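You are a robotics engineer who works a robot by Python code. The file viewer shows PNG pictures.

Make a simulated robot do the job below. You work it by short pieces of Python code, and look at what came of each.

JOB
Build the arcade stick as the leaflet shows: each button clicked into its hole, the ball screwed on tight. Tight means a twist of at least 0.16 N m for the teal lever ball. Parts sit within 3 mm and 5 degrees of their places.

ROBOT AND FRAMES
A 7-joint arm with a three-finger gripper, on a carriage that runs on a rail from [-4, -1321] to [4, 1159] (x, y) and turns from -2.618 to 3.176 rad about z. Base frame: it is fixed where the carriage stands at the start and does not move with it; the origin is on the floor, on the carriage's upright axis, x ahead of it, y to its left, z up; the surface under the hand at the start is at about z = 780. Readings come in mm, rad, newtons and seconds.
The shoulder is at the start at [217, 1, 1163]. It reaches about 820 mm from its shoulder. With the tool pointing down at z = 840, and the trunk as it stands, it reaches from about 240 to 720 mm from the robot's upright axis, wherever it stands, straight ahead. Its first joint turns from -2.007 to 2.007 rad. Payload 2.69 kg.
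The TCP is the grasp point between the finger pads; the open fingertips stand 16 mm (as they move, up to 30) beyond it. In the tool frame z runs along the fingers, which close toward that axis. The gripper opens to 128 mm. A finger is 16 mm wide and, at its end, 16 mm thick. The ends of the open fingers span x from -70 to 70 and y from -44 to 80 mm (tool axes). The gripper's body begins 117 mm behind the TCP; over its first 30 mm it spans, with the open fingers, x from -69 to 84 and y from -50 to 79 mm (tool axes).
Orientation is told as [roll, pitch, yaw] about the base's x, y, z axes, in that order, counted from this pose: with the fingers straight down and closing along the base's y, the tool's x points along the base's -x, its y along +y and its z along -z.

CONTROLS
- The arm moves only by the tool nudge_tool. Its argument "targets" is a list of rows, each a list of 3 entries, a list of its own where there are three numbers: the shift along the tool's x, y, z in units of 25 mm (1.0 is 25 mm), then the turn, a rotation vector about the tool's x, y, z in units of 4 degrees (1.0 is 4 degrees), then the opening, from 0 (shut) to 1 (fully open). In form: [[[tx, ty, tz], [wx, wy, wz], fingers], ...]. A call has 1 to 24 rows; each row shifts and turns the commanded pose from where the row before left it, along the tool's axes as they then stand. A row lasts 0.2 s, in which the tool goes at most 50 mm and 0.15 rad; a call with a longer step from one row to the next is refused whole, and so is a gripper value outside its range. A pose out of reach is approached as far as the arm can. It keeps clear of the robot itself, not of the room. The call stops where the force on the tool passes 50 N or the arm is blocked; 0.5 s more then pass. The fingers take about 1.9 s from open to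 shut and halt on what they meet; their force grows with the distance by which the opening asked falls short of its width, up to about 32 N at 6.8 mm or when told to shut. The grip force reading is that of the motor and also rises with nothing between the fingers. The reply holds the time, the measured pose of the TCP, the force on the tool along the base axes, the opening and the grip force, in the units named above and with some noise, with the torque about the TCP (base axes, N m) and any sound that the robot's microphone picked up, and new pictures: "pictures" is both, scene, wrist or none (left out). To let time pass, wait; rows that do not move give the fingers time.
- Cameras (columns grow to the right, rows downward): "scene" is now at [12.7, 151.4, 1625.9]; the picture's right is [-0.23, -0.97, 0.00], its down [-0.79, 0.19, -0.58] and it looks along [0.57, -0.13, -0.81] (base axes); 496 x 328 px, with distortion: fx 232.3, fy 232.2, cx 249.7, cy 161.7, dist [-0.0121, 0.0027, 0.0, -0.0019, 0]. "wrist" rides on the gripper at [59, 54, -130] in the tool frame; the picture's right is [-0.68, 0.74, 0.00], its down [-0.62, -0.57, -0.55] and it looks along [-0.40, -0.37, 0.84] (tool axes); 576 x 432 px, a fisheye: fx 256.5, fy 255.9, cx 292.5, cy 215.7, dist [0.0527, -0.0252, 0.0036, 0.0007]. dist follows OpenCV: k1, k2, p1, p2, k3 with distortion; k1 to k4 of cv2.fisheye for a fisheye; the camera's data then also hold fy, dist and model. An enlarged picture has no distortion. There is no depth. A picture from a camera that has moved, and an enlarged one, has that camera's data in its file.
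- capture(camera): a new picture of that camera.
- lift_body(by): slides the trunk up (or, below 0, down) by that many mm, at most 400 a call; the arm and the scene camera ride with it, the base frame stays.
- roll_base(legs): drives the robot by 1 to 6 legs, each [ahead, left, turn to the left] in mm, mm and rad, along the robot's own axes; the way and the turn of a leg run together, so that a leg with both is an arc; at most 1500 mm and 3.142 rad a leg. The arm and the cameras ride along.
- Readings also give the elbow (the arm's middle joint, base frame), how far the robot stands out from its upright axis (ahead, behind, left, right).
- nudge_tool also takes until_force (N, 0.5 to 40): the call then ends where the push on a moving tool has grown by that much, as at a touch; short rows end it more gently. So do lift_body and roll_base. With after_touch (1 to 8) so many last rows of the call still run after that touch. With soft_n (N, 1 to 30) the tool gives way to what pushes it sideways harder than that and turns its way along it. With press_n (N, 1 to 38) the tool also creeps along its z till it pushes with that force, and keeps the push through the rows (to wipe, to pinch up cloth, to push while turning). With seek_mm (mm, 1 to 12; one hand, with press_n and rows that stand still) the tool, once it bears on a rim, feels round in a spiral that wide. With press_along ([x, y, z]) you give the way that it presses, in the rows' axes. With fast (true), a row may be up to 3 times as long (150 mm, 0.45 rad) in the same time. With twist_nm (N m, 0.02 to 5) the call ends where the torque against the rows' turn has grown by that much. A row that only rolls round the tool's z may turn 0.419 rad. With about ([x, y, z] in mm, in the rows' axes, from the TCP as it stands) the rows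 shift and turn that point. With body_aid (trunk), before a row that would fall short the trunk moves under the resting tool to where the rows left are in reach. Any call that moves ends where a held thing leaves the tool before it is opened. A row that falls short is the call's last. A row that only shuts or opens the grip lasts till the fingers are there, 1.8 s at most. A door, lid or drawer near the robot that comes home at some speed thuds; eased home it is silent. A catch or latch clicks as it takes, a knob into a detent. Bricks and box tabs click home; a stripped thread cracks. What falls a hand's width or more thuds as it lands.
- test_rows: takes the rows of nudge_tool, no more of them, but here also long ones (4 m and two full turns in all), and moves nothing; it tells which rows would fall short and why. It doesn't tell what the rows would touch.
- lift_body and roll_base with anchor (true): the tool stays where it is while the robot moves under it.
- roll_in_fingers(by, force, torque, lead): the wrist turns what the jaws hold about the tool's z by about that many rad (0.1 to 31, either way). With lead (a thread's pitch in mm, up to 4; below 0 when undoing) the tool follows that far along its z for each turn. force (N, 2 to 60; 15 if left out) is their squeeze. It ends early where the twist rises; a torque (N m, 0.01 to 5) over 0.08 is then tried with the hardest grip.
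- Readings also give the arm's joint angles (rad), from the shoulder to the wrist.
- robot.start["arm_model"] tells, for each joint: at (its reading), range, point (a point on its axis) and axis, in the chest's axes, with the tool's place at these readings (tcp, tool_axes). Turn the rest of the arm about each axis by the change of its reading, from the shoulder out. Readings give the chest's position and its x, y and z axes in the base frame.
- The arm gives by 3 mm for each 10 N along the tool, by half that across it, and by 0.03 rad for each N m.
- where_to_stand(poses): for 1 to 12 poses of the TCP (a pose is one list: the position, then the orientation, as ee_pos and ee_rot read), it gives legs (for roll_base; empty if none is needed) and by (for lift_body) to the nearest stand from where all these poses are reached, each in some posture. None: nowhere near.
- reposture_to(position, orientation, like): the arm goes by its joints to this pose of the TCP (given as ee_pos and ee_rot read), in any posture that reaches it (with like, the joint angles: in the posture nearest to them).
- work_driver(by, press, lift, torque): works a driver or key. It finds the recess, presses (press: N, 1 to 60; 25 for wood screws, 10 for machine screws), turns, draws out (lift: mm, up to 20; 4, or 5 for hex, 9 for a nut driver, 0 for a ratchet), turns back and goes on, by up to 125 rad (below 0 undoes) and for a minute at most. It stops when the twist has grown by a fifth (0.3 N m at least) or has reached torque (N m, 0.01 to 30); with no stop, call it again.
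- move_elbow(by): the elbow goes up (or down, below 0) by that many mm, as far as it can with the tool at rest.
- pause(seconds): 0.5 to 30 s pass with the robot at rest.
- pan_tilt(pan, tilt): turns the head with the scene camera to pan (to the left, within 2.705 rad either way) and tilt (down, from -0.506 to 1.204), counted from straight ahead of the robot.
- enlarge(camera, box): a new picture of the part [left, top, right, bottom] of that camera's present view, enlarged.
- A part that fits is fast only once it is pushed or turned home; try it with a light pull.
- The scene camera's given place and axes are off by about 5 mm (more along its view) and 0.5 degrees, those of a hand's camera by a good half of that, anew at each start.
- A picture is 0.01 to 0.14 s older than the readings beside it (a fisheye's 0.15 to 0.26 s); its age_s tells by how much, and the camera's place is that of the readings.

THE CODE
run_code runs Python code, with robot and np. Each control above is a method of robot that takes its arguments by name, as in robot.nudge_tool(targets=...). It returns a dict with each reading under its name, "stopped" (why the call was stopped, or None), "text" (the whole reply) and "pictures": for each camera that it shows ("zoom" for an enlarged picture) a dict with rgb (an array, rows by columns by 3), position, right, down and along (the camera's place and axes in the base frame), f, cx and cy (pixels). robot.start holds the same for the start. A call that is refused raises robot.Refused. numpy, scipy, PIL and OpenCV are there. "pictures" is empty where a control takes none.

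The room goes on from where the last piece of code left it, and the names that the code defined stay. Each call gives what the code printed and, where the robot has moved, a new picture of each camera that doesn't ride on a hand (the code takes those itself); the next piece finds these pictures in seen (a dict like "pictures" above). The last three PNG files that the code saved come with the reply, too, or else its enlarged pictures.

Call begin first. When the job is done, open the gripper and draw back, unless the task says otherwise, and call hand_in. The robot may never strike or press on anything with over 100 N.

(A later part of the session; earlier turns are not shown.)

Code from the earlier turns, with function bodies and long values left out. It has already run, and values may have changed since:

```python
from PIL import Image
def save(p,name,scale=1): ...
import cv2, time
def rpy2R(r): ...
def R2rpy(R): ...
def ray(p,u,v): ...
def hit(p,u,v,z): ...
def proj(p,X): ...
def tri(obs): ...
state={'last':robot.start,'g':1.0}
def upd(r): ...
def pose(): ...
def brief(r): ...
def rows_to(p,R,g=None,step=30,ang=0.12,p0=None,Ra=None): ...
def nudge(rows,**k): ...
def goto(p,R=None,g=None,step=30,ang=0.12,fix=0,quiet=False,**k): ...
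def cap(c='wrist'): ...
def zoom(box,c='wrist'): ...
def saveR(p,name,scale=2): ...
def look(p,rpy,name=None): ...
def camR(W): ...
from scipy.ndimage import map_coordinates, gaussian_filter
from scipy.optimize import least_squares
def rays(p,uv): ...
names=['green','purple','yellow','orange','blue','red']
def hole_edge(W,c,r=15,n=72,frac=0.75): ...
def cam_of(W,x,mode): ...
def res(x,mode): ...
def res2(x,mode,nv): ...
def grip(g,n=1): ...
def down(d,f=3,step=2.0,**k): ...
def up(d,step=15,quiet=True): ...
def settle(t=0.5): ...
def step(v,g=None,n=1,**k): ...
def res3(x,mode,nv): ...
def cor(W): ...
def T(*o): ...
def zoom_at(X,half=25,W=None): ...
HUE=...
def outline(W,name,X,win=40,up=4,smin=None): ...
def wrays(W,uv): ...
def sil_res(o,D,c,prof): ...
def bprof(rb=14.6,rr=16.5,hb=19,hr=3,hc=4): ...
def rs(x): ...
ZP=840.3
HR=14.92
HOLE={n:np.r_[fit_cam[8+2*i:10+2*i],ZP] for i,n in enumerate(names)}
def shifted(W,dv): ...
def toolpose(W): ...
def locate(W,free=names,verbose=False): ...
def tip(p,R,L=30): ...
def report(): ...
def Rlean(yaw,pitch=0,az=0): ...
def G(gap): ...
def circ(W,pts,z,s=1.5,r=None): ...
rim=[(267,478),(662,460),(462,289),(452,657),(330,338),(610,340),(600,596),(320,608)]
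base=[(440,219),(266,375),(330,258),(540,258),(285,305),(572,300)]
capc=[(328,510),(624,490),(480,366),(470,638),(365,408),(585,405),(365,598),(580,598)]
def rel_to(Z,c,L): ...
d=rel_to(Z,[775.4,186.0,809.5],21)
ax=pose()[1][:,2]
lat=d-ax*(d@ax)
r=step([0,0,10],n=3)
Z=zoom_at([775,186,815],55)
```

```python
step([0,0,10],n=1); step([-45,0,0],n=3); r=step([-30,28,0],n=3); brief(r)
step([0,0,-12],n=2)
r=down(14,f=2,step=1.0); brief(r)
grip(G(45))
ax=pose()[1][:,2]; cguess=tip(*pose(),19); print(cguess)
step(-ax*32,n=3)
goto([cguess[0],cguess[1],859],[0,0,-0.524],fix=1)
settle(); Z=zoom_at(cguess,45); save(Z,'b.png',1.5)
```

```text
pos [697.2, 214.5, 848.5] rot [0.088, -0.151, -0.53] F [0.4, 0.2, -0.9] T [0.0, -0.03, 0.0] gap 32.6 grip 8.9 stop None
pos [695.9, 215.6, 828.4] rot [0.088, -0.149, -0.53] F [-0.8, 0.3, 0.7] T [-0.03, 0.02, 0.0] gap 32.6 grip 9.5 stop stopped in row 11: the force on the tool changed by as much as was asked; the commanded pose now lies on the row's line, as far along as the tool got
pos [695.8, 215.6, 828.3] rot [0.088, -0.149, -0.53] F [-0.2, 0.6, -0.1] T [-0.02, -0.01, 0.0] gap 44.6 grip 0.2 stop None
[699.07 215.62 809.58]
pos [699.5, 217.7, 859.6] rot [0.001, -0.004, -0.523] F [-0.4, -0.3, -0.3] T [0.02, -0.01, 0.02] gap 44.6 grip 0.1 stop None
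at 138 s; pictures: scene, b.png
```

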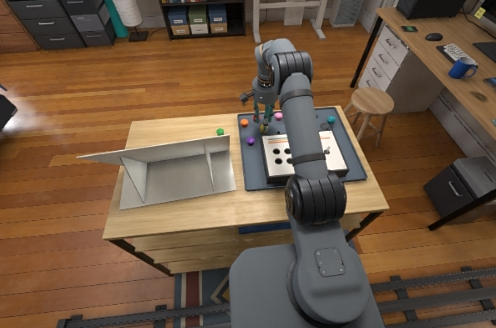

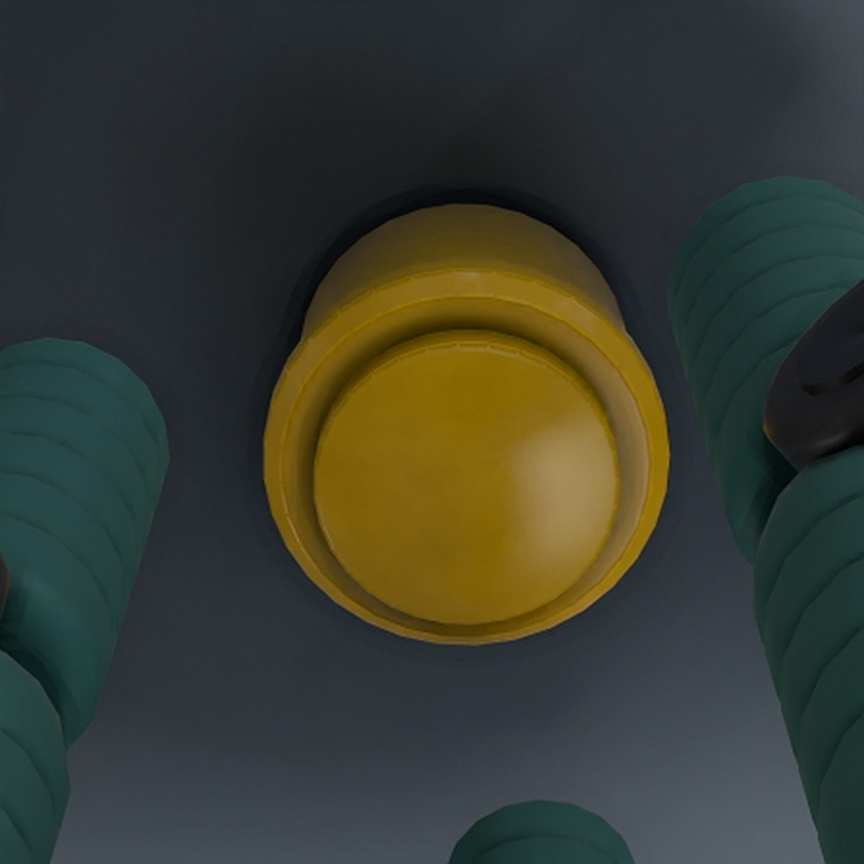

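```python
def zoutline(Z,name,smin=None):
    hsv=cv2.cvtColor(cv2.GaussianBlur(Z['rgb'],(3,3),0),cv2.COLOR_RGB2HSV); a,b=HUE[name]; h=hsv[...,0]
    if name=='yellow': a=14
    if name=='orange': a=3
    m=((h>=a)&(h<=b)) if a<b else((h>=a)|(h<=b))
    m&=(hsv[...,1]>(smin or 110))&(hsv[...,2]>12)
    m=cv2.morphologyEx(m.astype(np.uint8),cv2.MORPH_CLOSE,np.ones((5,5))); m=cv2.morphologyEx(m,cv2.MORPH_OPEN,np.ones((3,3)))
    cs,_=cv2.findContours(m,cv2.RETR_EXTERNAL,cv2.CHAIN_APPROX_NONE)
    cc=np.array(Z['rgb'].shape[:2])/2
    cs=[c for c in cs if cv2.contourArea(c)>1500]
    c=min(cs,key=lambda c:np.linalg.norm(c[:,0].mean(0)-cc))
    return cv2.convexHull(c)[:,0].astype(float) if 0 else c[:,0].astype(float)
def overlay(Z,circles,name,pts=None,s=1.5):
    im=cv2.resize(Z['rgb'],None,fx=s,fy=s,interpolation=cv2.INTER_CUBIC).copy(); a=np.linspace(0,2*np.pi,60)
    for c,r in circles:
        uv=proj(Z,np.c_[c[0]+r*np.cos(a),c[1]+r*np.sin(a),np.full(60,c[2])])
        for q in uv: cv2.circle(im,tuple(int(round(t)) for t in (q+0.5)*s-0.5),1,(255,255,255),-1)
    if pts is not None:
        for q in pts[::4]: cv2.circle(im,tuple(int(round(t)) for t in (q+0.5)*s-0.5),1,(255,0,255),-1)
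    Image.fromarray(im).save(name)
pts=zoutline(Z,'yellow'); D=wrays(Z,pts[::3]); o=Z['position']
def f(x): return sil_res(o,D,np.r_[x[:2],788+x[2]],[(z,x[3]) for z in np.linspace(-x[2],0,25)]+[(z,x[4]) for z in (0,1,2)])
s=least_squares(f,[699,216,20,14.8,17],loss='soft_l1',f_scale=0.2); print(s.x,np.median(abs(s.fun)))
x=s.x; overlay(Z,[([x[0],x[1],788],x[3]),([x[0],x[1],788+x[2]],x[4])],'b.png',pts); print(tip(*toolpose(Z)))
```

```text
[701.6  215.33  21.41  14.02  16.72] 0.06394503531579687
[699.72 217.32 828.95]
at 138 s; pictures: b.png
```

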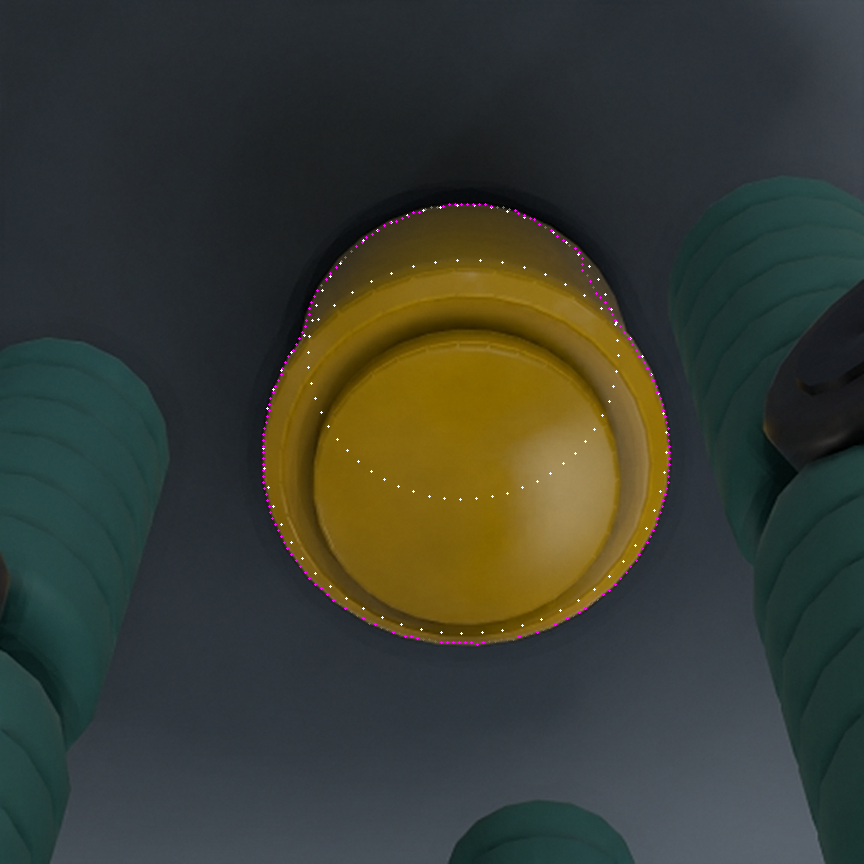

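```python
BPROF=[(z,14.2) for z in np.linspace(-21.5,0,25)]+[(z,16.72) for z in (0,1,2)]
def fit_button(Z,name,c0,zr=809.5,freez=False,show=None):
    pts=zoutline(Z,name); D=wrays(Z,pts[::3]); o=Z['position']
    if freez:
        s=least_squares(lambda x:sil_res(o,D,x,BPROF),np.r_[c0[:2],zr],loss='cauchy',f_scale=0.3); c=s.x
    else:
        s=least_squares(lambda x:sil_res(o,D,np.r_[x,zr],BPROF),np.array(c0[:2],float),loss='soft_l1',f_scale=0.3)
        s=least_squares(lambda x:sil_res(o,D,np.r_[x,zr],BPROF),s.x,loss='cauchy',f_scale=0.3); c=np.r_[s.x,zr]
    print(name,'fit',c,'med',np.median(abs(s.fun)).round(2),'inl',np.mean(abs(s.fun)<0.4).round(2))
    if show: overlay(Z,[(c-[0,0,21.5],14.2),(c,16.72)],show,pts)
    return c
c=fit_button(Z,'yellow',[701,215])
d=rel_to(Z,c+[0,0,1.5],21); print(d)
step([d[0],d[1],0]); r=step([0,0,d[2]],n=8,until_force=3); brief(r)
grip(G(27)); brief(settle())
ZH=zoom_at(tip(*pose(),21),50); save(ZH,'a.png',1.5); c=fit_button(ZH,'yellow',c); print('rim rel tool',rel_to(ZH,c,0))
r=step([0,0,75],n=4); brief(r)
```

```text
yellow fit [701.63 215.28 809.5 ] med 0.08 inl 0.96
[  1.94  -2.03 -26.95]
pos [701.7, 214.7, 832.7] rot [0.001, -0.004, -0.523] F [-0.1, 0.1, 0.0] T [0.01, 0.01, 0.01] gap 44.6 grip 0.1 stop None
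pos [701.8, 214.7, 832.7] rot [-0.001, -0.004, -0.523] F [0.3, 0.6, -0.2] T [0.0, -0.03, 0.01] gap 32.5 grip 18.3 stop None
pos [701.8, 214.7, 832.7] rot [-0.001, -0.004, -0.523] F [-0.3, 0.3, 0.0] T [-0.02, 0.0, 0.05] gap 32.5 grip 18.4 stop None
yellow fit [701.91 214.12 809.5 ] med 0.14 inl 0.65
rim rel tool [  1.19  -1.43 -23.35]
pos [701.9, 215.2, 907.7] rot [0.001, -0.004, -0.523] F [-0.5, -0.5, -0.8] T [0.0, 0.02, 0.02] gap 32.5 grip 19.1 stop None
at 143 s; pictures: scene, a.png
```

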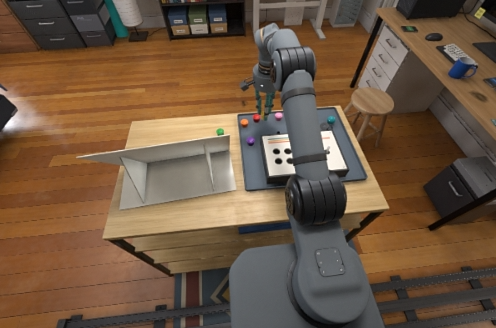

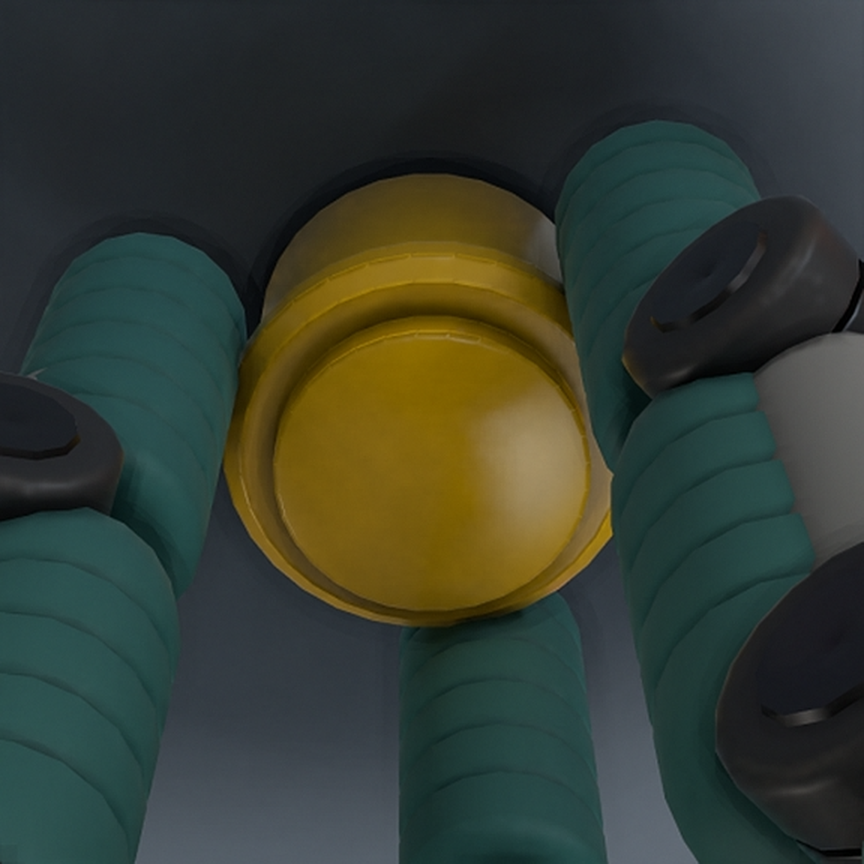

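```python
YAW=-0.524
h=HOLE['yellow']
goto([h[0],h[1],907],[0,0,YAW],quiet=True)
goto([h[0],h[1],ZP+44.7+5],[0,0,YAW]); settle()
W=cap(); save(W,'a.png',2); V=locate(W,verbose=True); p,R=toolpose(V); print(tip(p,R,44.7)-h,R2rpy(R)*1000)
def rezoom(Z,W,V):
    # carry the camera fix of picture W (fixed: V) over to an enlargement at the same pose
    Q=dict(Z); Q.update(position=V['position'],right=V['right'],down=V['down'],along=V['along']); return Q
Z=rezoom(zoom_at(tip(*pose(),30),50),W,V); overlay(Z,[(h,HR)],'b.png')
```

```text
pos [496.3, 193.1, 889.9] rot [0.0, -0.002, -0.523] F [-0.5, -0.2, 0.2] T [0.0, -0.03, 0.0] gap 32.5 grip 18.9 stop None
locate ['green', 'orange', 'red'] [-0.63 -0.66 -0.65 -1.26 -4.82 -0.87] 0.45002135126140974
[-0.41  1.31  5.35] [  -0.39    0.54 -526.64]
at 146 s; pictures: scene, a.png, b.png
```

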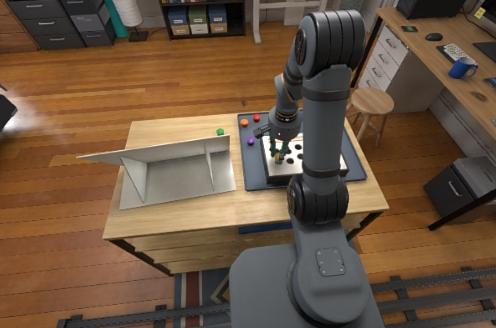

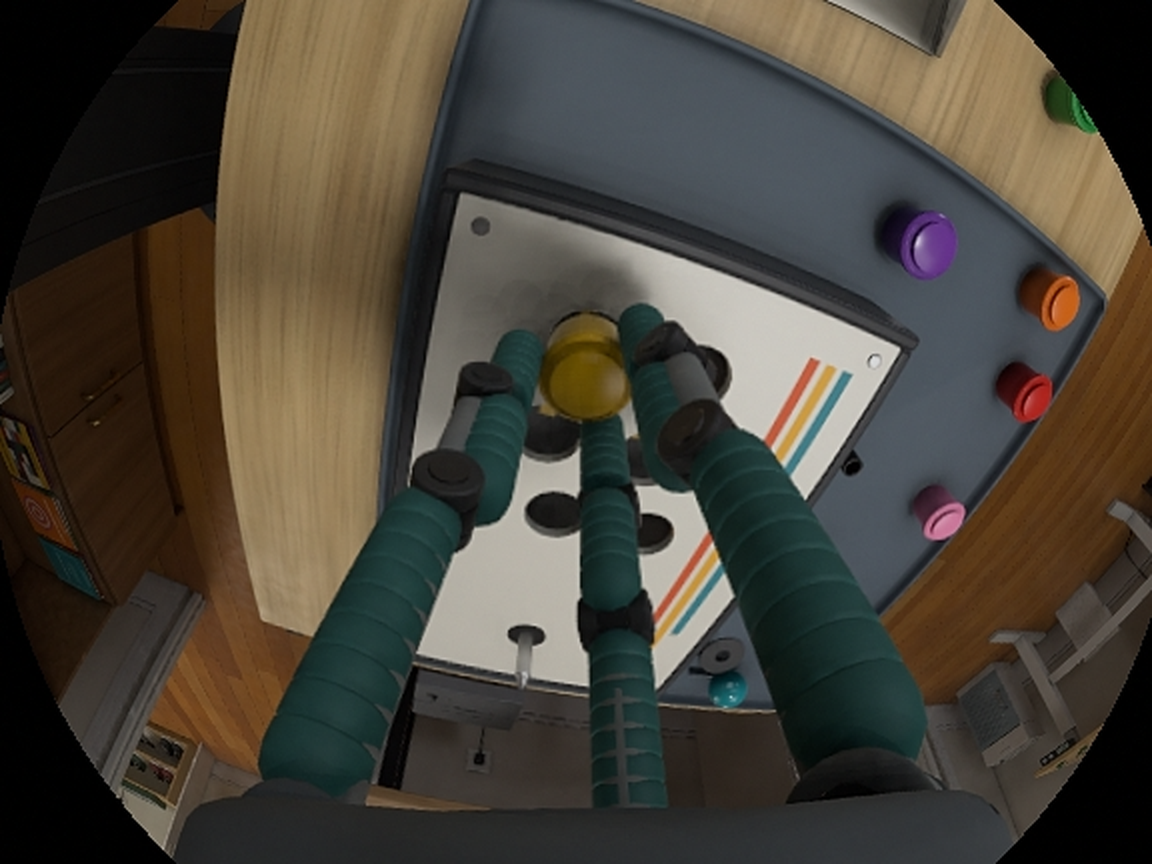

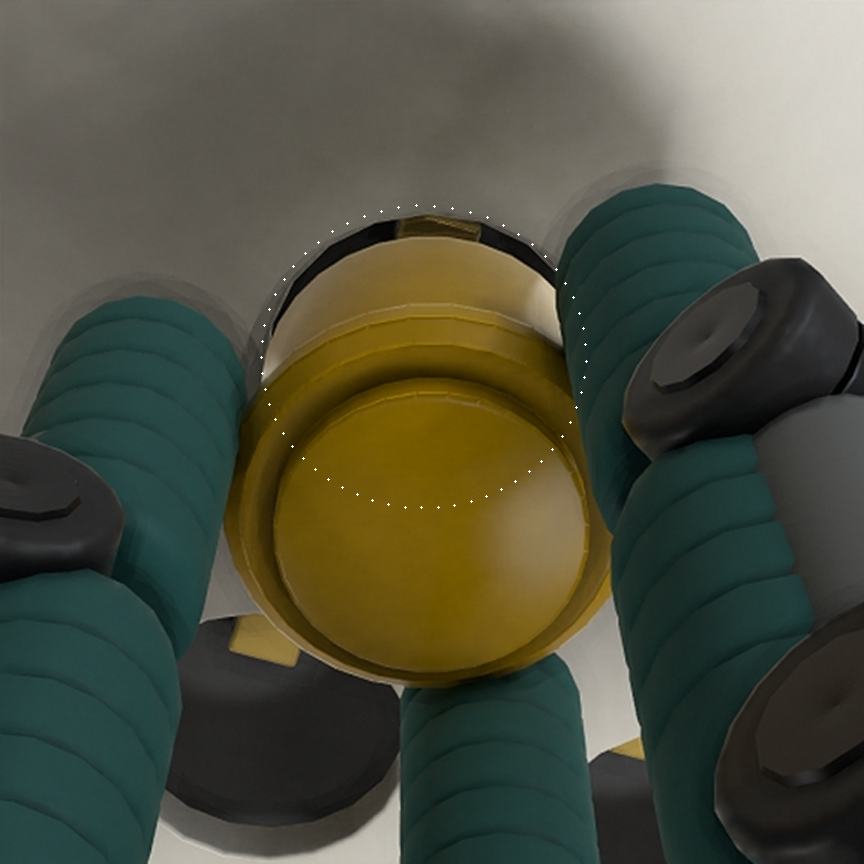

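```python
hc,e=circ(Z,[(430,215),(350,234),(300,272),(272,325),(520,232),(555,258)],ZP,r=HR); print(hc,e)
p,R=toolpose(Z)
for L in (42,43.5,44.7):
    bc,e=circ(Z,[(430,237),(350,254),(300,297),(270,350),(520,259),(553,288)],p[2]-L,r=14.2); print(L,bc,e,'hole-btn',(hc-bc)[:2],'axis',tip(p,R,L))
```

```text
[497.12 190.5  840.3   14.92] 0.38
42 [496.34 191.82 848.34  14.2 ] 0.21 hole-btn [ 0.77 -1.32] axis [495.75 192.08 848.35]
43.5 [496.48 191.31 846.84  14.2 ] 0.26 hole-btn [ 0.64 -0.81] axis [495.75 192.08 846.85]
44.7 [496.58 190.9  845.64  14.2 ] 0.31 hole-btn [ 0.54 -0.4 ] axis [495.75 192.08 845.65]
at 146 s; pictures: none, as the robot has not moved
```

```python
step([0.6,-0.8,0])
r=down(18,f=4,step=1.0); brief(r); r=settle(); print(r['mean force'])
W=cap(); Z=zoom_at(tip(*pose(),30),50); save(Z,'b.png',1.5)
```

```text
pos [495.3, 191.3, 874.2] rot [0.001, 0.003, -0.523] F [2.6, 0.1, 0.2] T [0.01, -0.08, -0.01] gap 32.5 grip 18.7 stop None
[2.49, -0.23, 0.79]
at 151 s; pictures: scene, b.png
```

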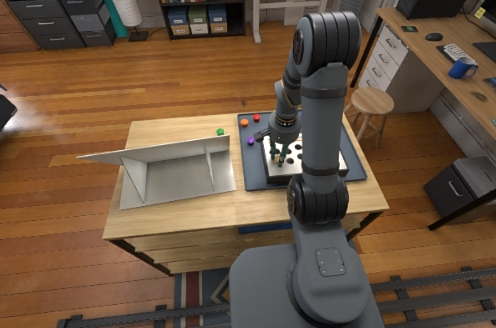

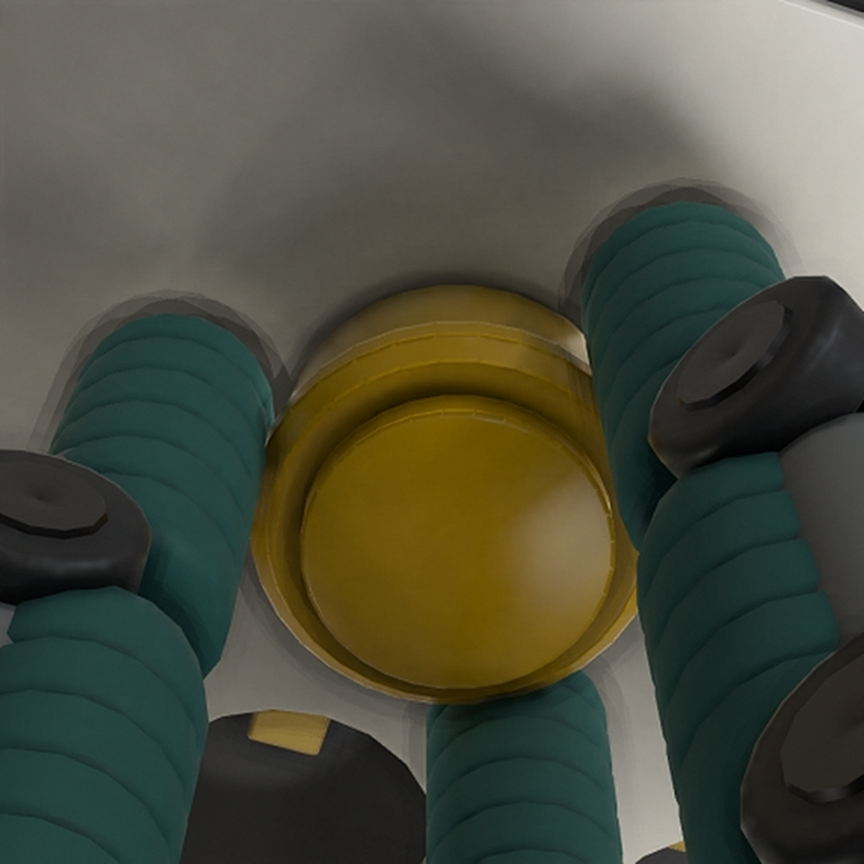

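```python
step([0.4,0,0])
r=down(3,f=5,step=1.0); brief(r)
r=grip(G(42)); print(r['text'].split('\n')[-1])
r=step([0,0,22],n=2); brief(r)
W=cap(); Z=zoom_at(h+[0,0,5],50); save(Z,'b.png',1.5)
fit_button(Z,'yellow',h,zr=ZP+5,freez=True)
```

```text
pos [497.1, 190.5, 871.2] rot [-0.002, 0.006, -0.523] F [1.1, -0.4, -0.8] T [0.03, 0.0, -0.02] gap 32.5 grip 19.3 stop None
pos [496.9, 190.4, 871.1] rot [-0.004, 0.006, -0.523] F [-0.2, -0.5, -0.1] T [-0.01, 0.04, 0.01] gap 41.6 grip 0.1 stop None
head pan, tilt: [-0.099, 0.949]
pos [496.5, 190.0, 893.5] rot [-0.002, 0.006, -0.523] F [-1.4, -0.5, -0.8] T [0.0, -0.02, 0.01] gap 41.6 grip 0.1 stop None
yellow fit [497.45 189.53 842.4 ] med 0.08 inl 0.73
at 154 s; pictures: scene, b.png
```

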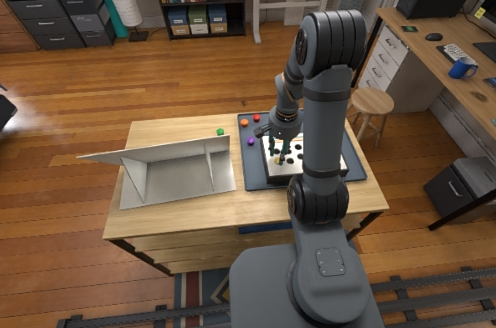

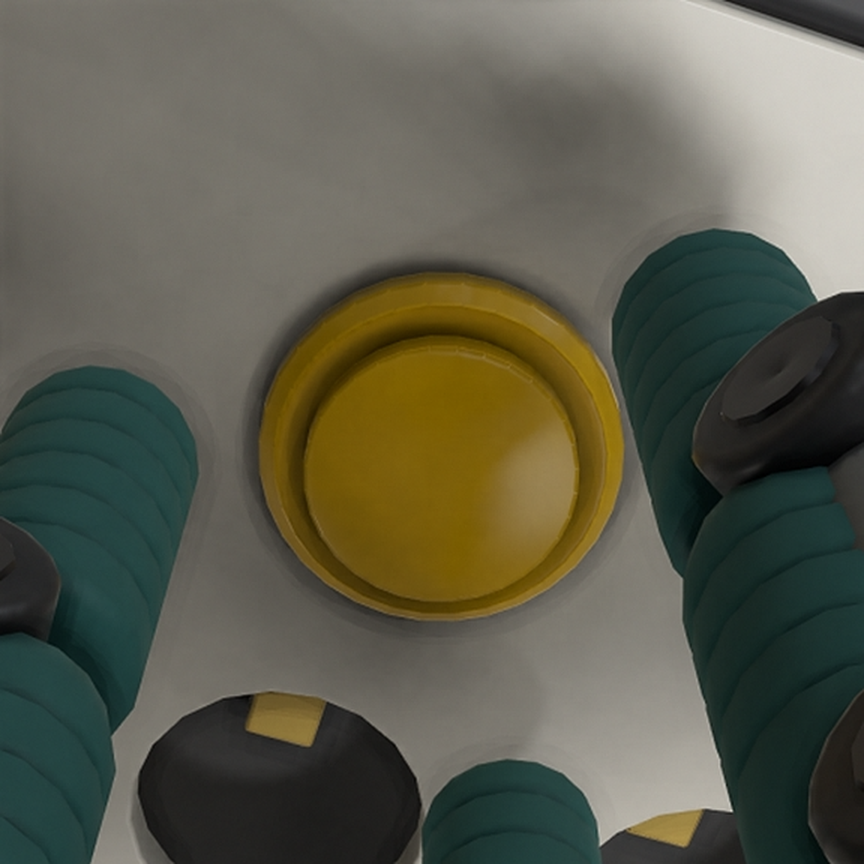

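```python
grip(G(4))
goto([h[0],h[1],882],[0,0,YAW],quiet=True)
r=down(12,f=3,step=1.0); brief(r)
def extra(r):
    ls=r['text'].split('\n'); i=[k for k,l in enumerate(ls) if l.startswith('head pan')][0]; 
    o=[l for l in ls[i+1:]]+[l for l in ls[:i] if any(w in l for w in('sound','heard','click','mic'))]
    if o: print('   >>',o)
for i in range(10):
    r=step([0,0,-1.0]); brief(r); extra(r)
    if r['ft_force'][2]>30 or 'click' in r['text']: break
```

```text
pos [496.5, 189.7, 893.6] rot [-0.002, 0.006, -0.523] F [-0.6, -0.5, 0.5] T [-0.01, -0.02, 0.01] gap 2.8 grip 0.1 stop None
pos [497.4, 191.9, 875.5] rot [0.001, -0.003, -0.522] F [0.3, -0.4, 0.1] T [-0.01, 0.01, 0.01] gap 2.8 grip 0.0 stop stopped in row 10: the force on the tool changed by as much as was asked; the commanded pose now lies on the row's line, as far along as the tool got heard: snap
pos [497.5, 191.9, 875.4] rot [0.001, -0.005, -0.523] F [0.5, 0.1, 2.9] T [-0.02, -0.01, -0.04] gap 2.8 grip 0.0 stop None
pos [497.4, 191.9, 875.3] rot [0.001, -0.007, -0.523] F [0.7, 0.5, 6.5] T [-0.02, 0.01, -0.01] gap 2.7 grip 0.1 stop None
pos [497.4, 191.9, 875.2] rot [0.001, -0.007, -0.523] F [-0.9, -0.6, 9.6] T [0.02, 0.03, -0.04] gap 2.4 grip 6.2 stop None
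pos [497.4, 191.9, 875.1] rot [0.005, -0.007, -0.523] F [0.3, -0.1, 11.6] T [0.01, 0.02, 0.03] gap 2.4 grip 6.3 stop None
pos [497.3, 191.9, 875.1] rot [0.005, -0.009, -0.523] F [1.3, 0.0, 13.6] T [0.0, -0.03, -0.02] gap 2.4 grip 5.7 stop None
pos [497.3, 191.9, 875.0] rot [0.001, -0.01, -0.523] F [1.0, -3.0, 17.4] T [-0.07, -0.03, 0.0] gap 2.4 grip 5.7 stop None
pos [497.3, 191.9, 875.0] rot [0.001, -0.01, -0.523] F [-0.9, -2.3, 19.9] T [-0.08, 0.05, -0.02] gap 2.4 grip 5.8 stop None
pos [497.3, 191.9, 875.0] rot [0.004, -0.01, -0.522] F [-0.6, -0.4, 19.8] T [-0.01, 0.01, 0.01] gap 2.4 grip 6.1 stop None
pos [497.3, 191.9, 875.0] rot [0.004, -0.01, -0.522] F [-0.2, 0.1, 22.1] T [0.01, -0.01, 0.0] gap 2.4 grip 6.3 stop None
pos [495.7, 191.5, 874.9] rot [0.004, -0.011, -0.522] F [-1.7, 0.6, 24.1] T [-0.03, 0.06, 0.02] gap 2.4 grip 5.7 stop None
at 161 s; pictures: scene
```

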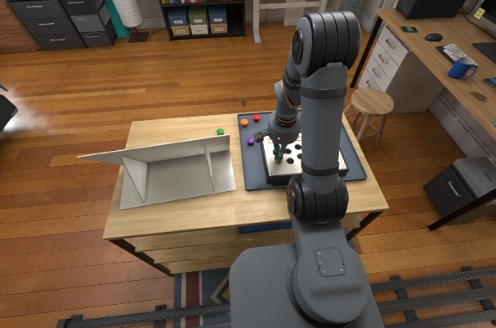

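```python
r=step([0,0,30],n=3); extra(r); grip(G(70))
settle(); W=cap(); V=locate(W,free=names[:2]+names[3:],verbose=True); Z=rezoom(zoom_at(h+[0,0,5],40),W,V); save(Z,'a.png',1.5)
fit_button(Z,'yellow',h,zr=ZP+1,freez=True); print(h)
goto([530,60,900],[0,0,YAW],quiet=True); settle()
W=cap(); save(W,'c.png',2)
r=robot.enlarge(camera='scene',box=[258,138,298,178]); save(r['pictures']['zoom'],'b.png',2)
```

```text
>> ['stopped in row 3: the held thing left the tool; the commanded pose is now the measured one']
pos [496.3, 190.7, 882.7] rot [0.002, -0.003, -0.524] F [-0.1, -0.2, -0.1] T [-0.01, -0.01, 0.01] gap 70.1 grip 0.6 stop None
locate ['green', 'purple', 'orange', 'blue', 'red'] [-0.38  0.34 -1.16 -0.09  0.12 -2.28] 0.3697856726367734
yellow fit [497.21 188.97 838.23] med 0.06 inl 0.73
[496.17 190.77 840.3 ]
at 166 s; pictures: scene, a.png, c.png, b.png
```

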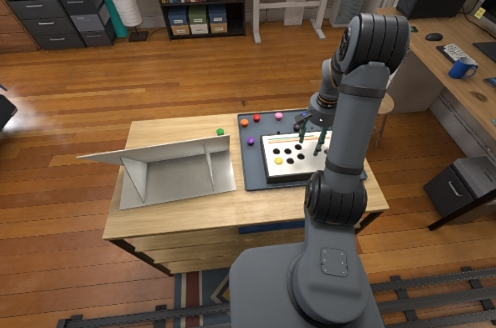

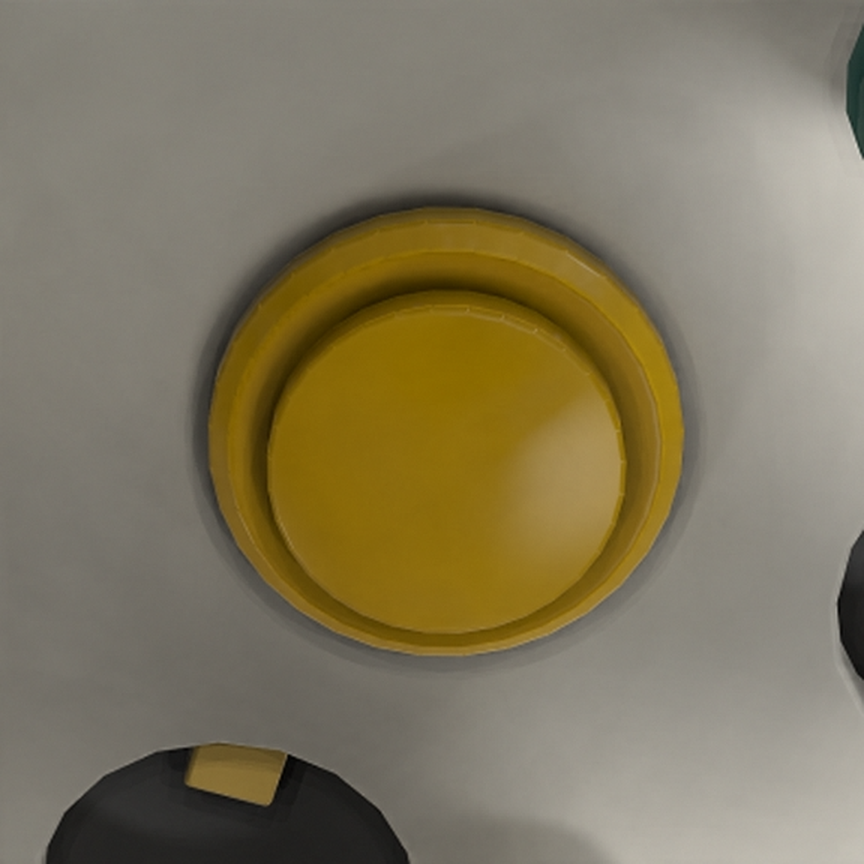

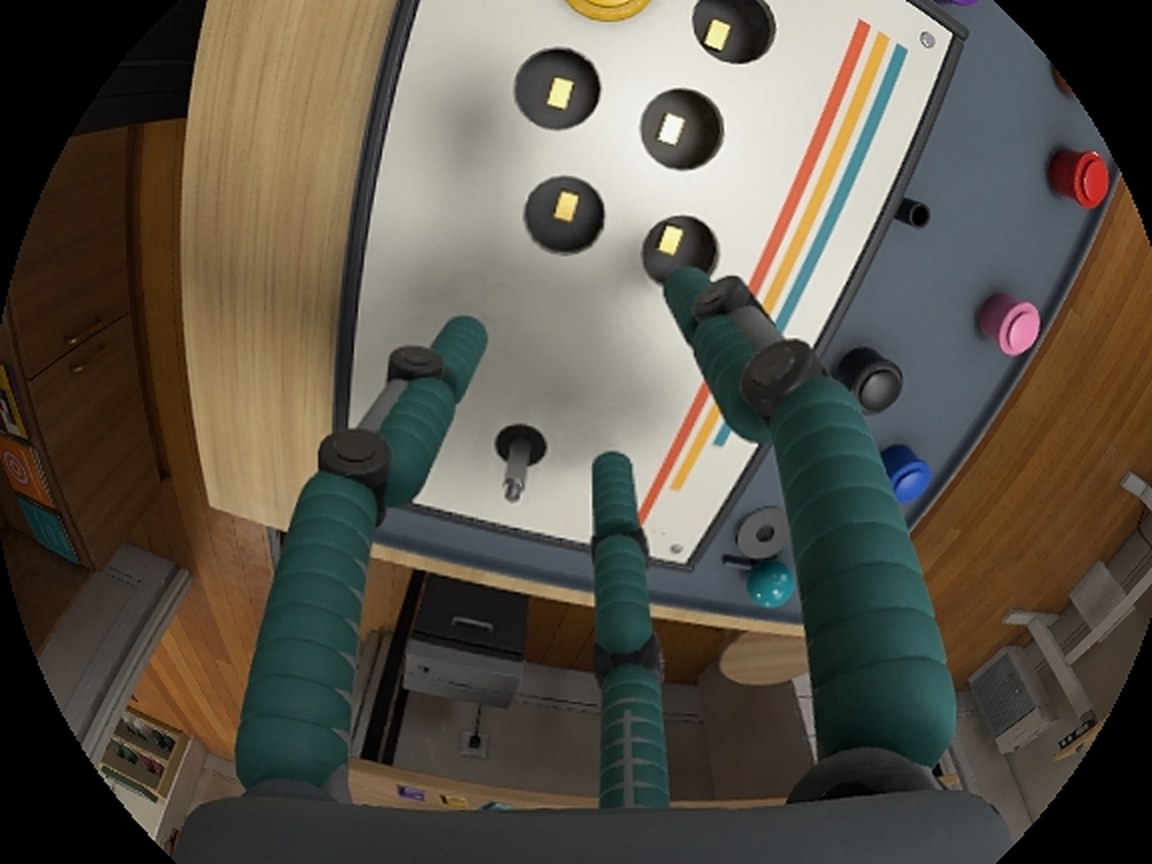

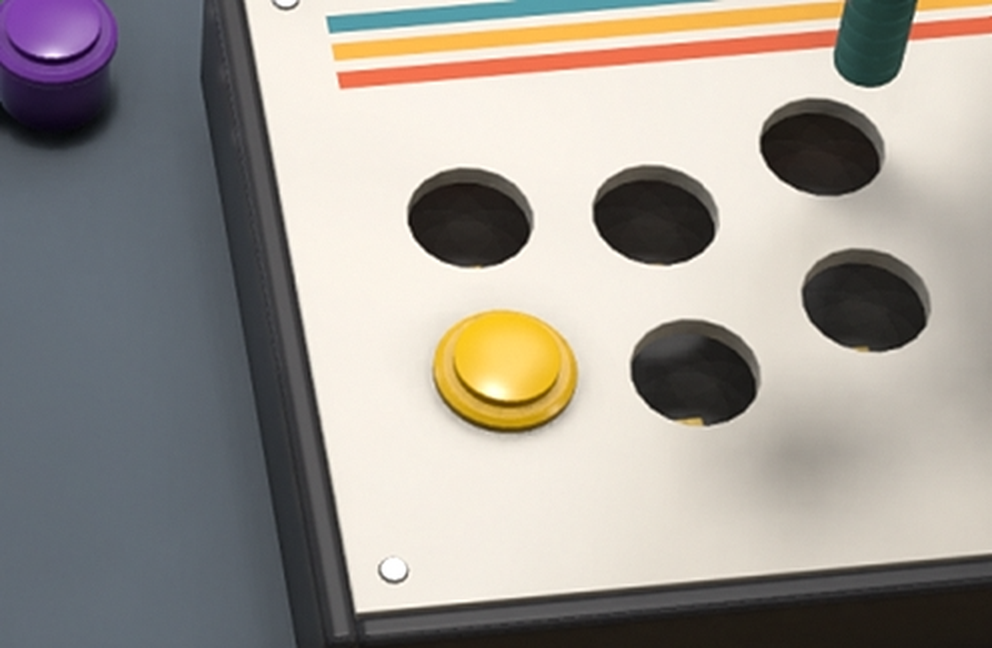

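```python
BPROF=[(z,14.05) for z in np.linspace(-21.2,0,25)]+[(z,16.52) for z in (0,1,2)]
ZR=811.3
def hover(xy,yaw=YAW,z=862,zs=905,R=None):
    p,_=pose(); R=rpy2R([0,0,yaw]) if R is None else R
    if p[2]<zs-3: goto([p[0],p[1],zs],quiet=True)
    goto([xy[0],xy[1],zs],R,quiet=True)
    if abs(state['last']['finger_gap']-44)>2: grip(G(44))
    goto([xy[0],xy[1],z],R,fix=1); settle()
hover([634,280],z=875)
W=cap(); save(W,'a.png',2); Z=zoom_at([634,280,805],45); c=fit_button(Z,'purple',[634,280],ZR,show='b.png'); print(rel_to(Z,c,21))
```

```text
pos [633.0, 280.4, 901.6] rot [-0.004, 0.0, -0.525] F [0.2, -0.2, -0.5] T [0.0, 0.0, 0.0] gap 43.9 grip 0.1 stop None
pos [633.9, 280.5, 875.2] rot [-0.004, 0.001, -0.515] F [-1.0, 0.1, -0.4] T [0.0, -0.02, 0.01] gap 43.9 grip 0.1 stop None
purple fit [634.57 281.63 811.3 ] med 0.1 inl 0.71
[  0.16  -0.42 -43.63]
at 170 s; pictures: scene, a.png, b.png
```

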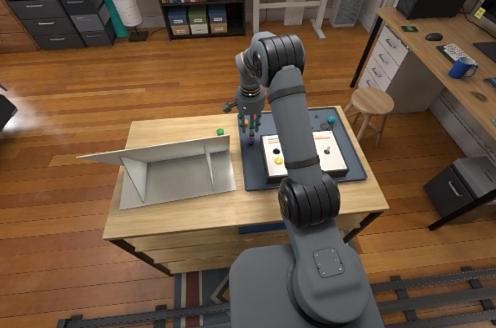

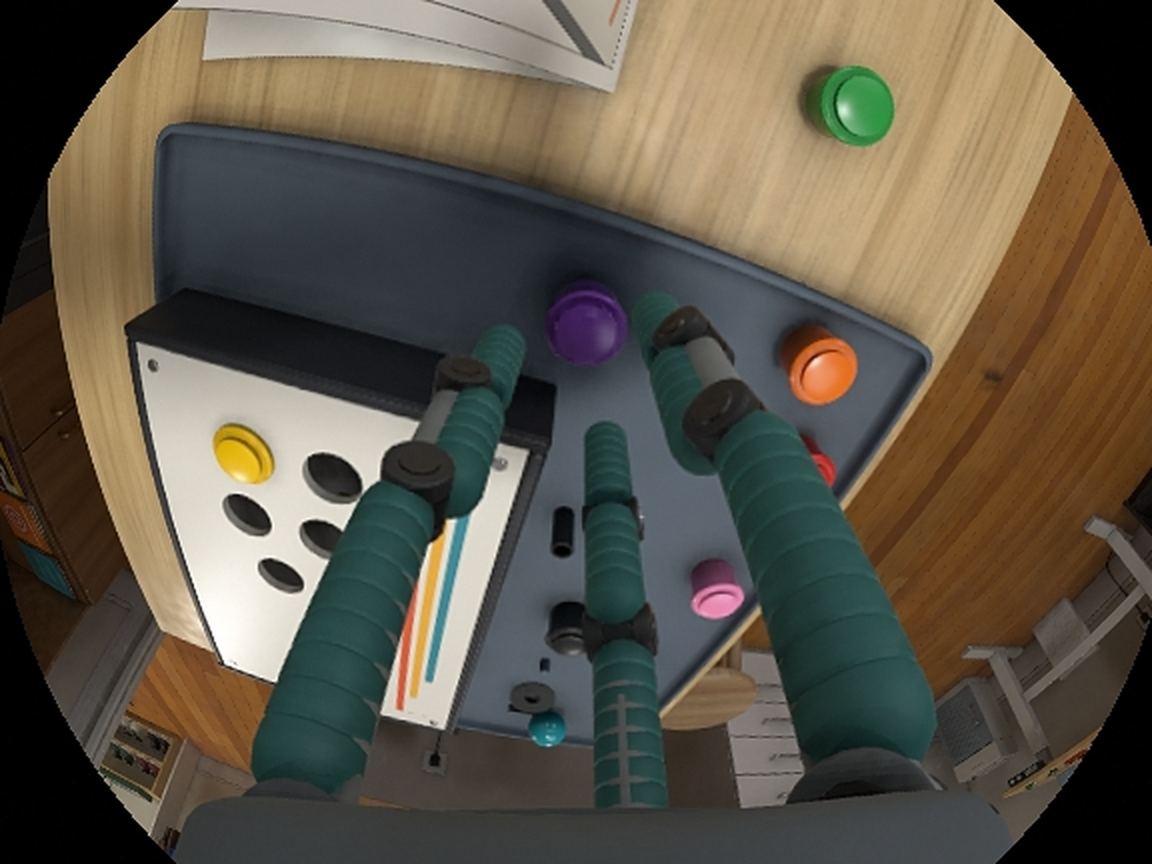

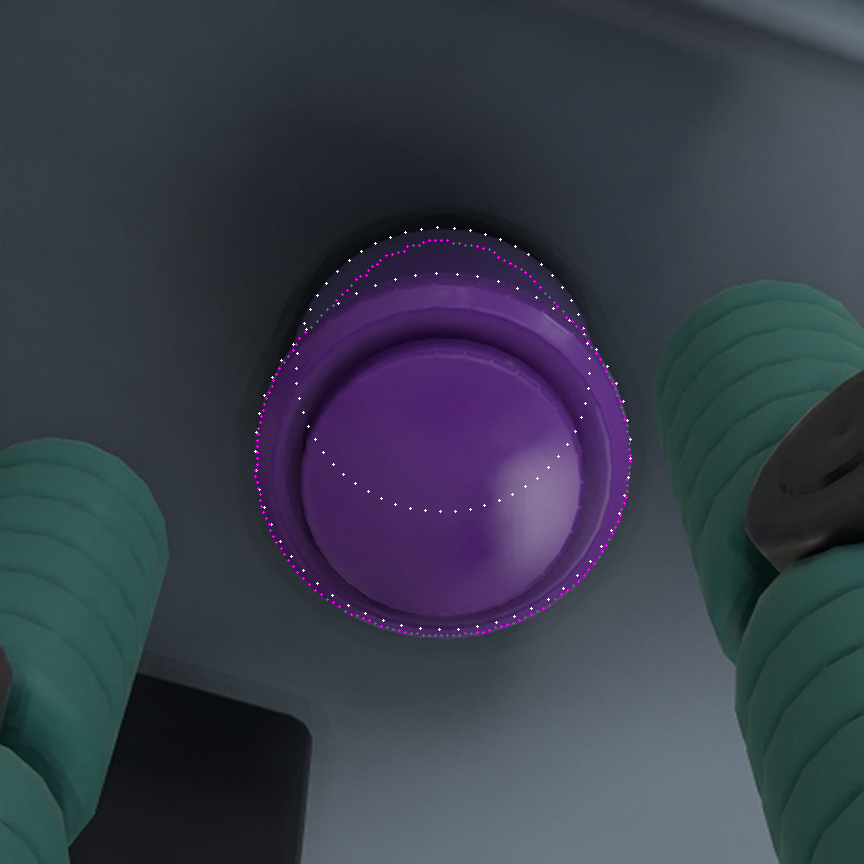

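```python
def pick(Z,c,dz=0.6):
    d=rel_to(Z,c+[0,0,dz],21)
    if np.hypot(*d[:2])>0.6: step([d[0],d[1],0])
    r=step([0,0,d[2]],n=max(3,int(abs(d[2])/4)),until_force=3); brief(r)
    if r['stopped']: return False
    r=grip(G(27)); r=settle(); state['zgrasp']=r['ee_pos'][2]
    if not 31<r['finger_gap']<34: print('BAD GAP'); return False
    r=step([0,0,905-r['ee_pos'][2]],n=5); brief(r); return True
def over_hole(name,yaw,L=44.2):
    h=HOLE[name]; goto([h[0],h[1],905],[0,0,yaw],quiet=True)
    goto([h[0],h[1],ZP+L+4],[0,0,yaw],fix=1); settle()
    return align_meas(name,L)
def align_meas(name,L=44.2,show='b.png'):
    h=HOLE[name]; Z=zoom_at(tip(*pose(),32),45); p,R=toolpose(Z); g=Z['rgb'].astype(float).mean(2); g=gaussian_filter(g,0.8)
    a0=np.arctan2(*(Z['position']-h)[[1,0]]); HP=[];BPt=[]
    for a in a0+np.radians(np.linspace(-50,45,30)):
        rs=np.arange(HR+4,HR-6,-0.02); P=np.c_[h[0]+rs*np.cos(a),h[1]+rs*np.sin(a),np.full(len(rs),ZP)]; uv=proj(Z,P)
        v=map_coordinates(g,[uv[:,1],uv[:,0]],order=1); dv=np.gradient(gaussian_filter(v,3))
        col=np.array([map_coordinates(Z['rgb'][...,k].astype(float),[uv[:20,1],uv[:20,0]],order=1).mean() for k in range(3)])
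        if col[0]<0.85*col[1] or col.mean()<50: continue
        i=np.argmin(dv[:350]); HP.append(uv[i])
    HP=np.array(HP); Ph=np.array([hit(Z,u,v,ZP)[:2] for u,v in HP])
    s=least_squares(lambda x:np.linalg.norm(Ph-x,axis=1)-HR,h[:2],loss='cauchy',f_scale=0.2); hc=np.r_[s.x,ZP]
    b=p+R@np.array([*BOFF,L]); d=(hc-b)
    print('hole',hc,'n',len(HP),'med',np.median(abs(s.fun)).round(2),'btn',b,'delta',d)
    overlay(Z,[(hc,HR),(b,14.2)],show); return d,Z
Rt=rpy2R([0,0,-0.524]); BOFF=(Rt.T@np.array([0.75,-0.85,0]))[:2]; print(BOFF)
if pick(Z,c): d,Z=over_hole('purple',np.radians(-65))
```

```text
[-1.07 -0.36]
pos [635.7, 280.3, 834.7] rot [-0.004, 0.001, -0.515] F [0.2, -1.0, 0.2] T [0.0, 0.01, -0.02] gap 43.9 grip 0.0 stop None
pos [635.7, 280.4, 834.6] rot [-0.004, 0.001, -0.515] F [-0.5, 0.8, 0.0] T [-0.03, -0.02, 0.0] gap 32.3 grip 18.7 stop None
pos [635.3, 280.7, 903.4] rot [-0.002, 0.0, -0.515] F [0.0, 0.3, -0.7] T [0.02, 0.0, 0.02] gap 32.3 grip 18.6 stop None
pos [492.5, 147.1, 886.6] rot [-0.003, 0.002, -1.132] F [-0.7, 0.2, -0.5] T [0.03, -0.03, 0.0] gap 32.9 grip 18.7 stop None
hole [492.31 146.48 840.3 ] n 27 med 0.05 btn [492.26 146.93 842.55] delta [ 0.05 -0.46 -2.25]
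at 179 s; pictures: scene, b.png
```

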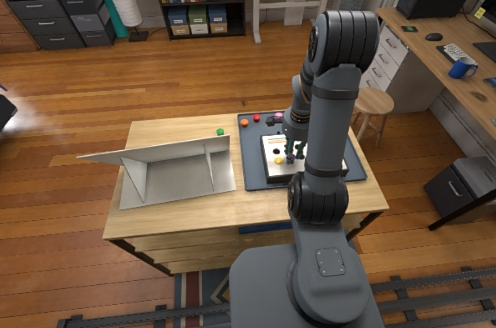

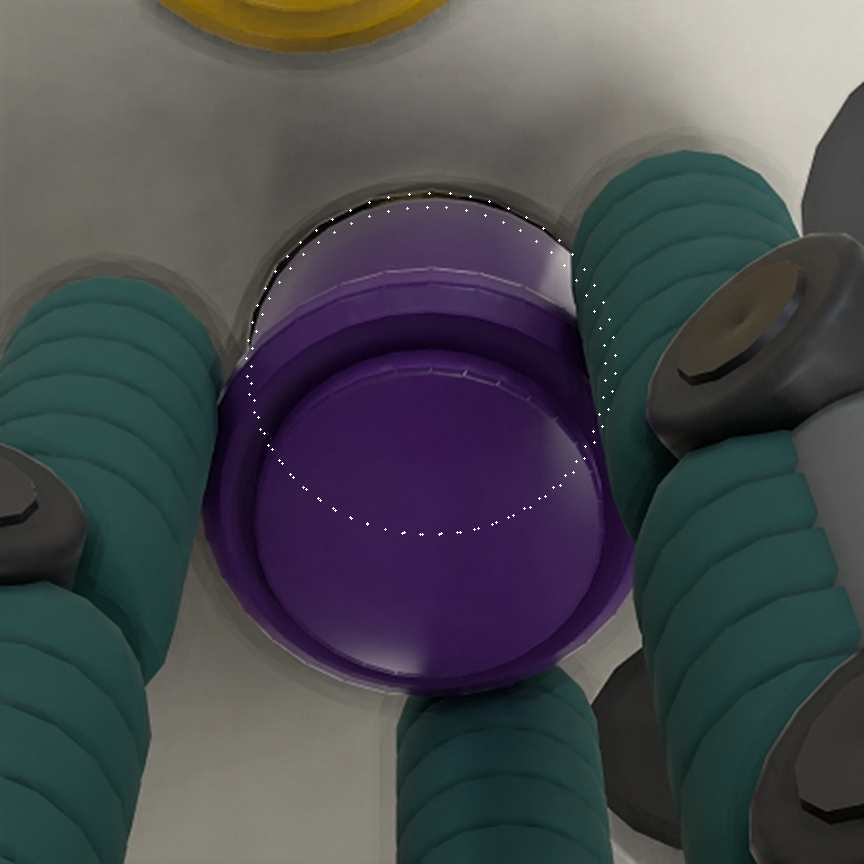

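```python
def insert(d):
    if np.hypot(*d[:2])>0.3: step([d[0],d[1],0])
    z=state['last']['ee_pos'][2]
    r=down(z-873,f=5,step=1.0); brief(r); extra(r)
    return r['ee_pos'][2]<877
def seat(name,yaw):
    h=HOLE[name]
    r=grip(G(40)); extra(r); r=step([0,0,890-r['ee_pos'][2]],n=2); extra(r)
    grip(G(7)); goto([h[0]+0.4,h[1],885],[0,0,yaw],quiet=True)
    r=down(14,f=14,step=0.8); brief(r); extra(r)
    for i in range(8):
        r=step([0,0,-1.5]); extra(r)
        if r['ft_force'][2]>15: break
    r=settle(); print('pressed',r['ee_pos'],r['mean force'],r['finger_gap'])
    r=step([0,0,12],n=3); r=goto([h[0],h[1],905],quiet=True); grip(G(44))
    Z=zoom_at(h,60); save(Z,'a.png',1.5)
if insert(d): seat('purple',np.radians(-65))
```

```text
pos [493.1, 147.1, 873.3] rot [-0.005, 0.002, -1.132] F [-2.2, 0.7, 0.2] T [0.0, 0.09, 0.0] gap 32.9 grip 18.9 stop None
pos [493.7, 146.5, 873.5] rot [-0.005, 0.002, -1.132] F [-0.2, 0.0, 0.4] T [0.01, 0.01, 0.0] gap 39.7 grip 0.1 stop None
pos [493.6, 146.2, 888.7] rot [-0.005, 0.002, -1.132] F [0.3, 0.0, 0.2] T [-0.02, -0.03, -0.03] gap 7.6 grip 0.0 stop None
pos [492.9, 147.7, 874.9] rot [0.006, -0.004, -1.13] F [0.9, -0.1, 10.0] T [-0.05, 0.0, -0.01] gap 7.6 grip 0.0 stop None heard: snap
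   >> ['heard: snap']
pressed [492.9, 147.7, 874.8] [0.71, 0.29, 16.17] 7.6
pos [492.3, 147.6, 906.4] rot [0.005, 0.001, -1.132] F [0.3, 0.0, -0.1] T [0.01, 0.02, 0.0] gap 43.8 grip 0.2 stop None
at 193 s; pictures: scene, a.png
```

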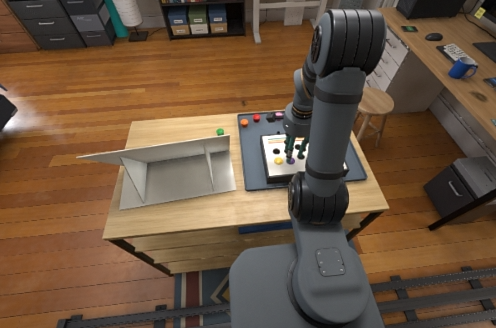

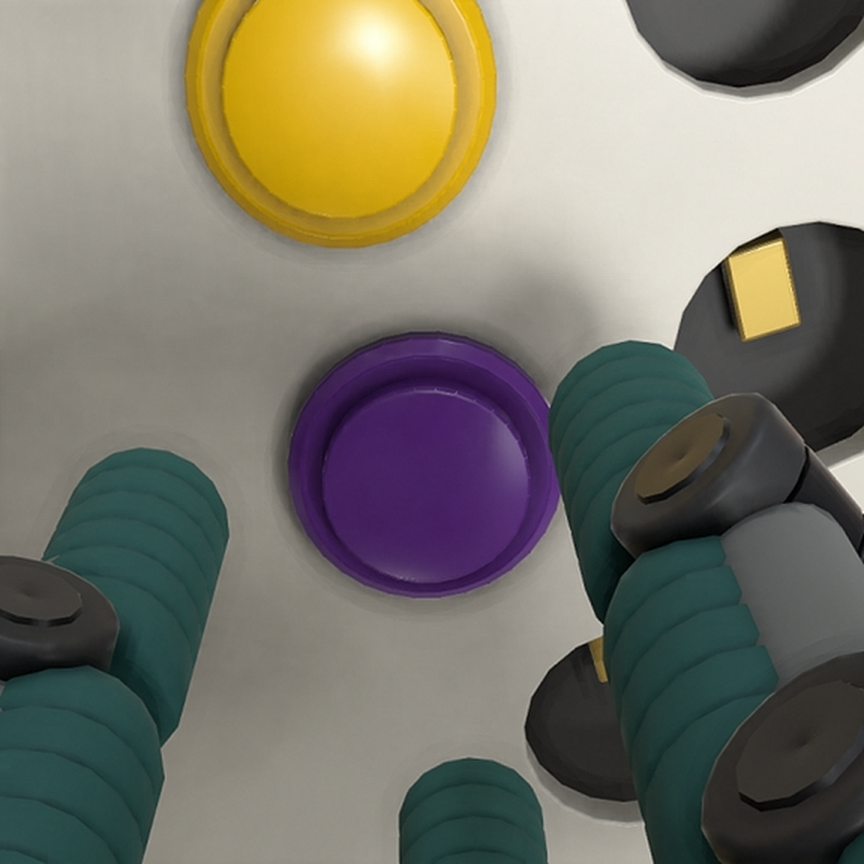

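```python
goto([690,200,910],[0,0,np.radians(-65)],quiet=True)
r=upd(robot.roll_base(legs=[[0,130,0]])); print(r['robot x, y, heading'],r['stopped'])
hover([706,408],yaw=np.radians(-65),z=858)
W=cap(); save(W,'a.png',2); Z=zoom_at([706,408,797],45); c=fit_button(Z,'green',[706,408],803,freez=True); c=fit_button(Z,'green',[706,408],803,show='b.png'); print(rel_to(Z,c,21))
```

```text
[1.3, 323.0, 0.003] None
pos [705.7, 407.7, 858.8] rot [0.0, 0.0, -1.133] F [-0.1, 0.2, 0.0] T [0.0, -0.03, 0.01] gap 43.8 grip 0.1 stop None
green fit [704.92 403.56 799.68] med 0.17 inl 0.73
green fit [705.5 405.3 803. ] med 0.24 inl 0.61
[ -0.41  -2.5  -33.42]
at 200 s; pictures: scene, a.png, b.png
```

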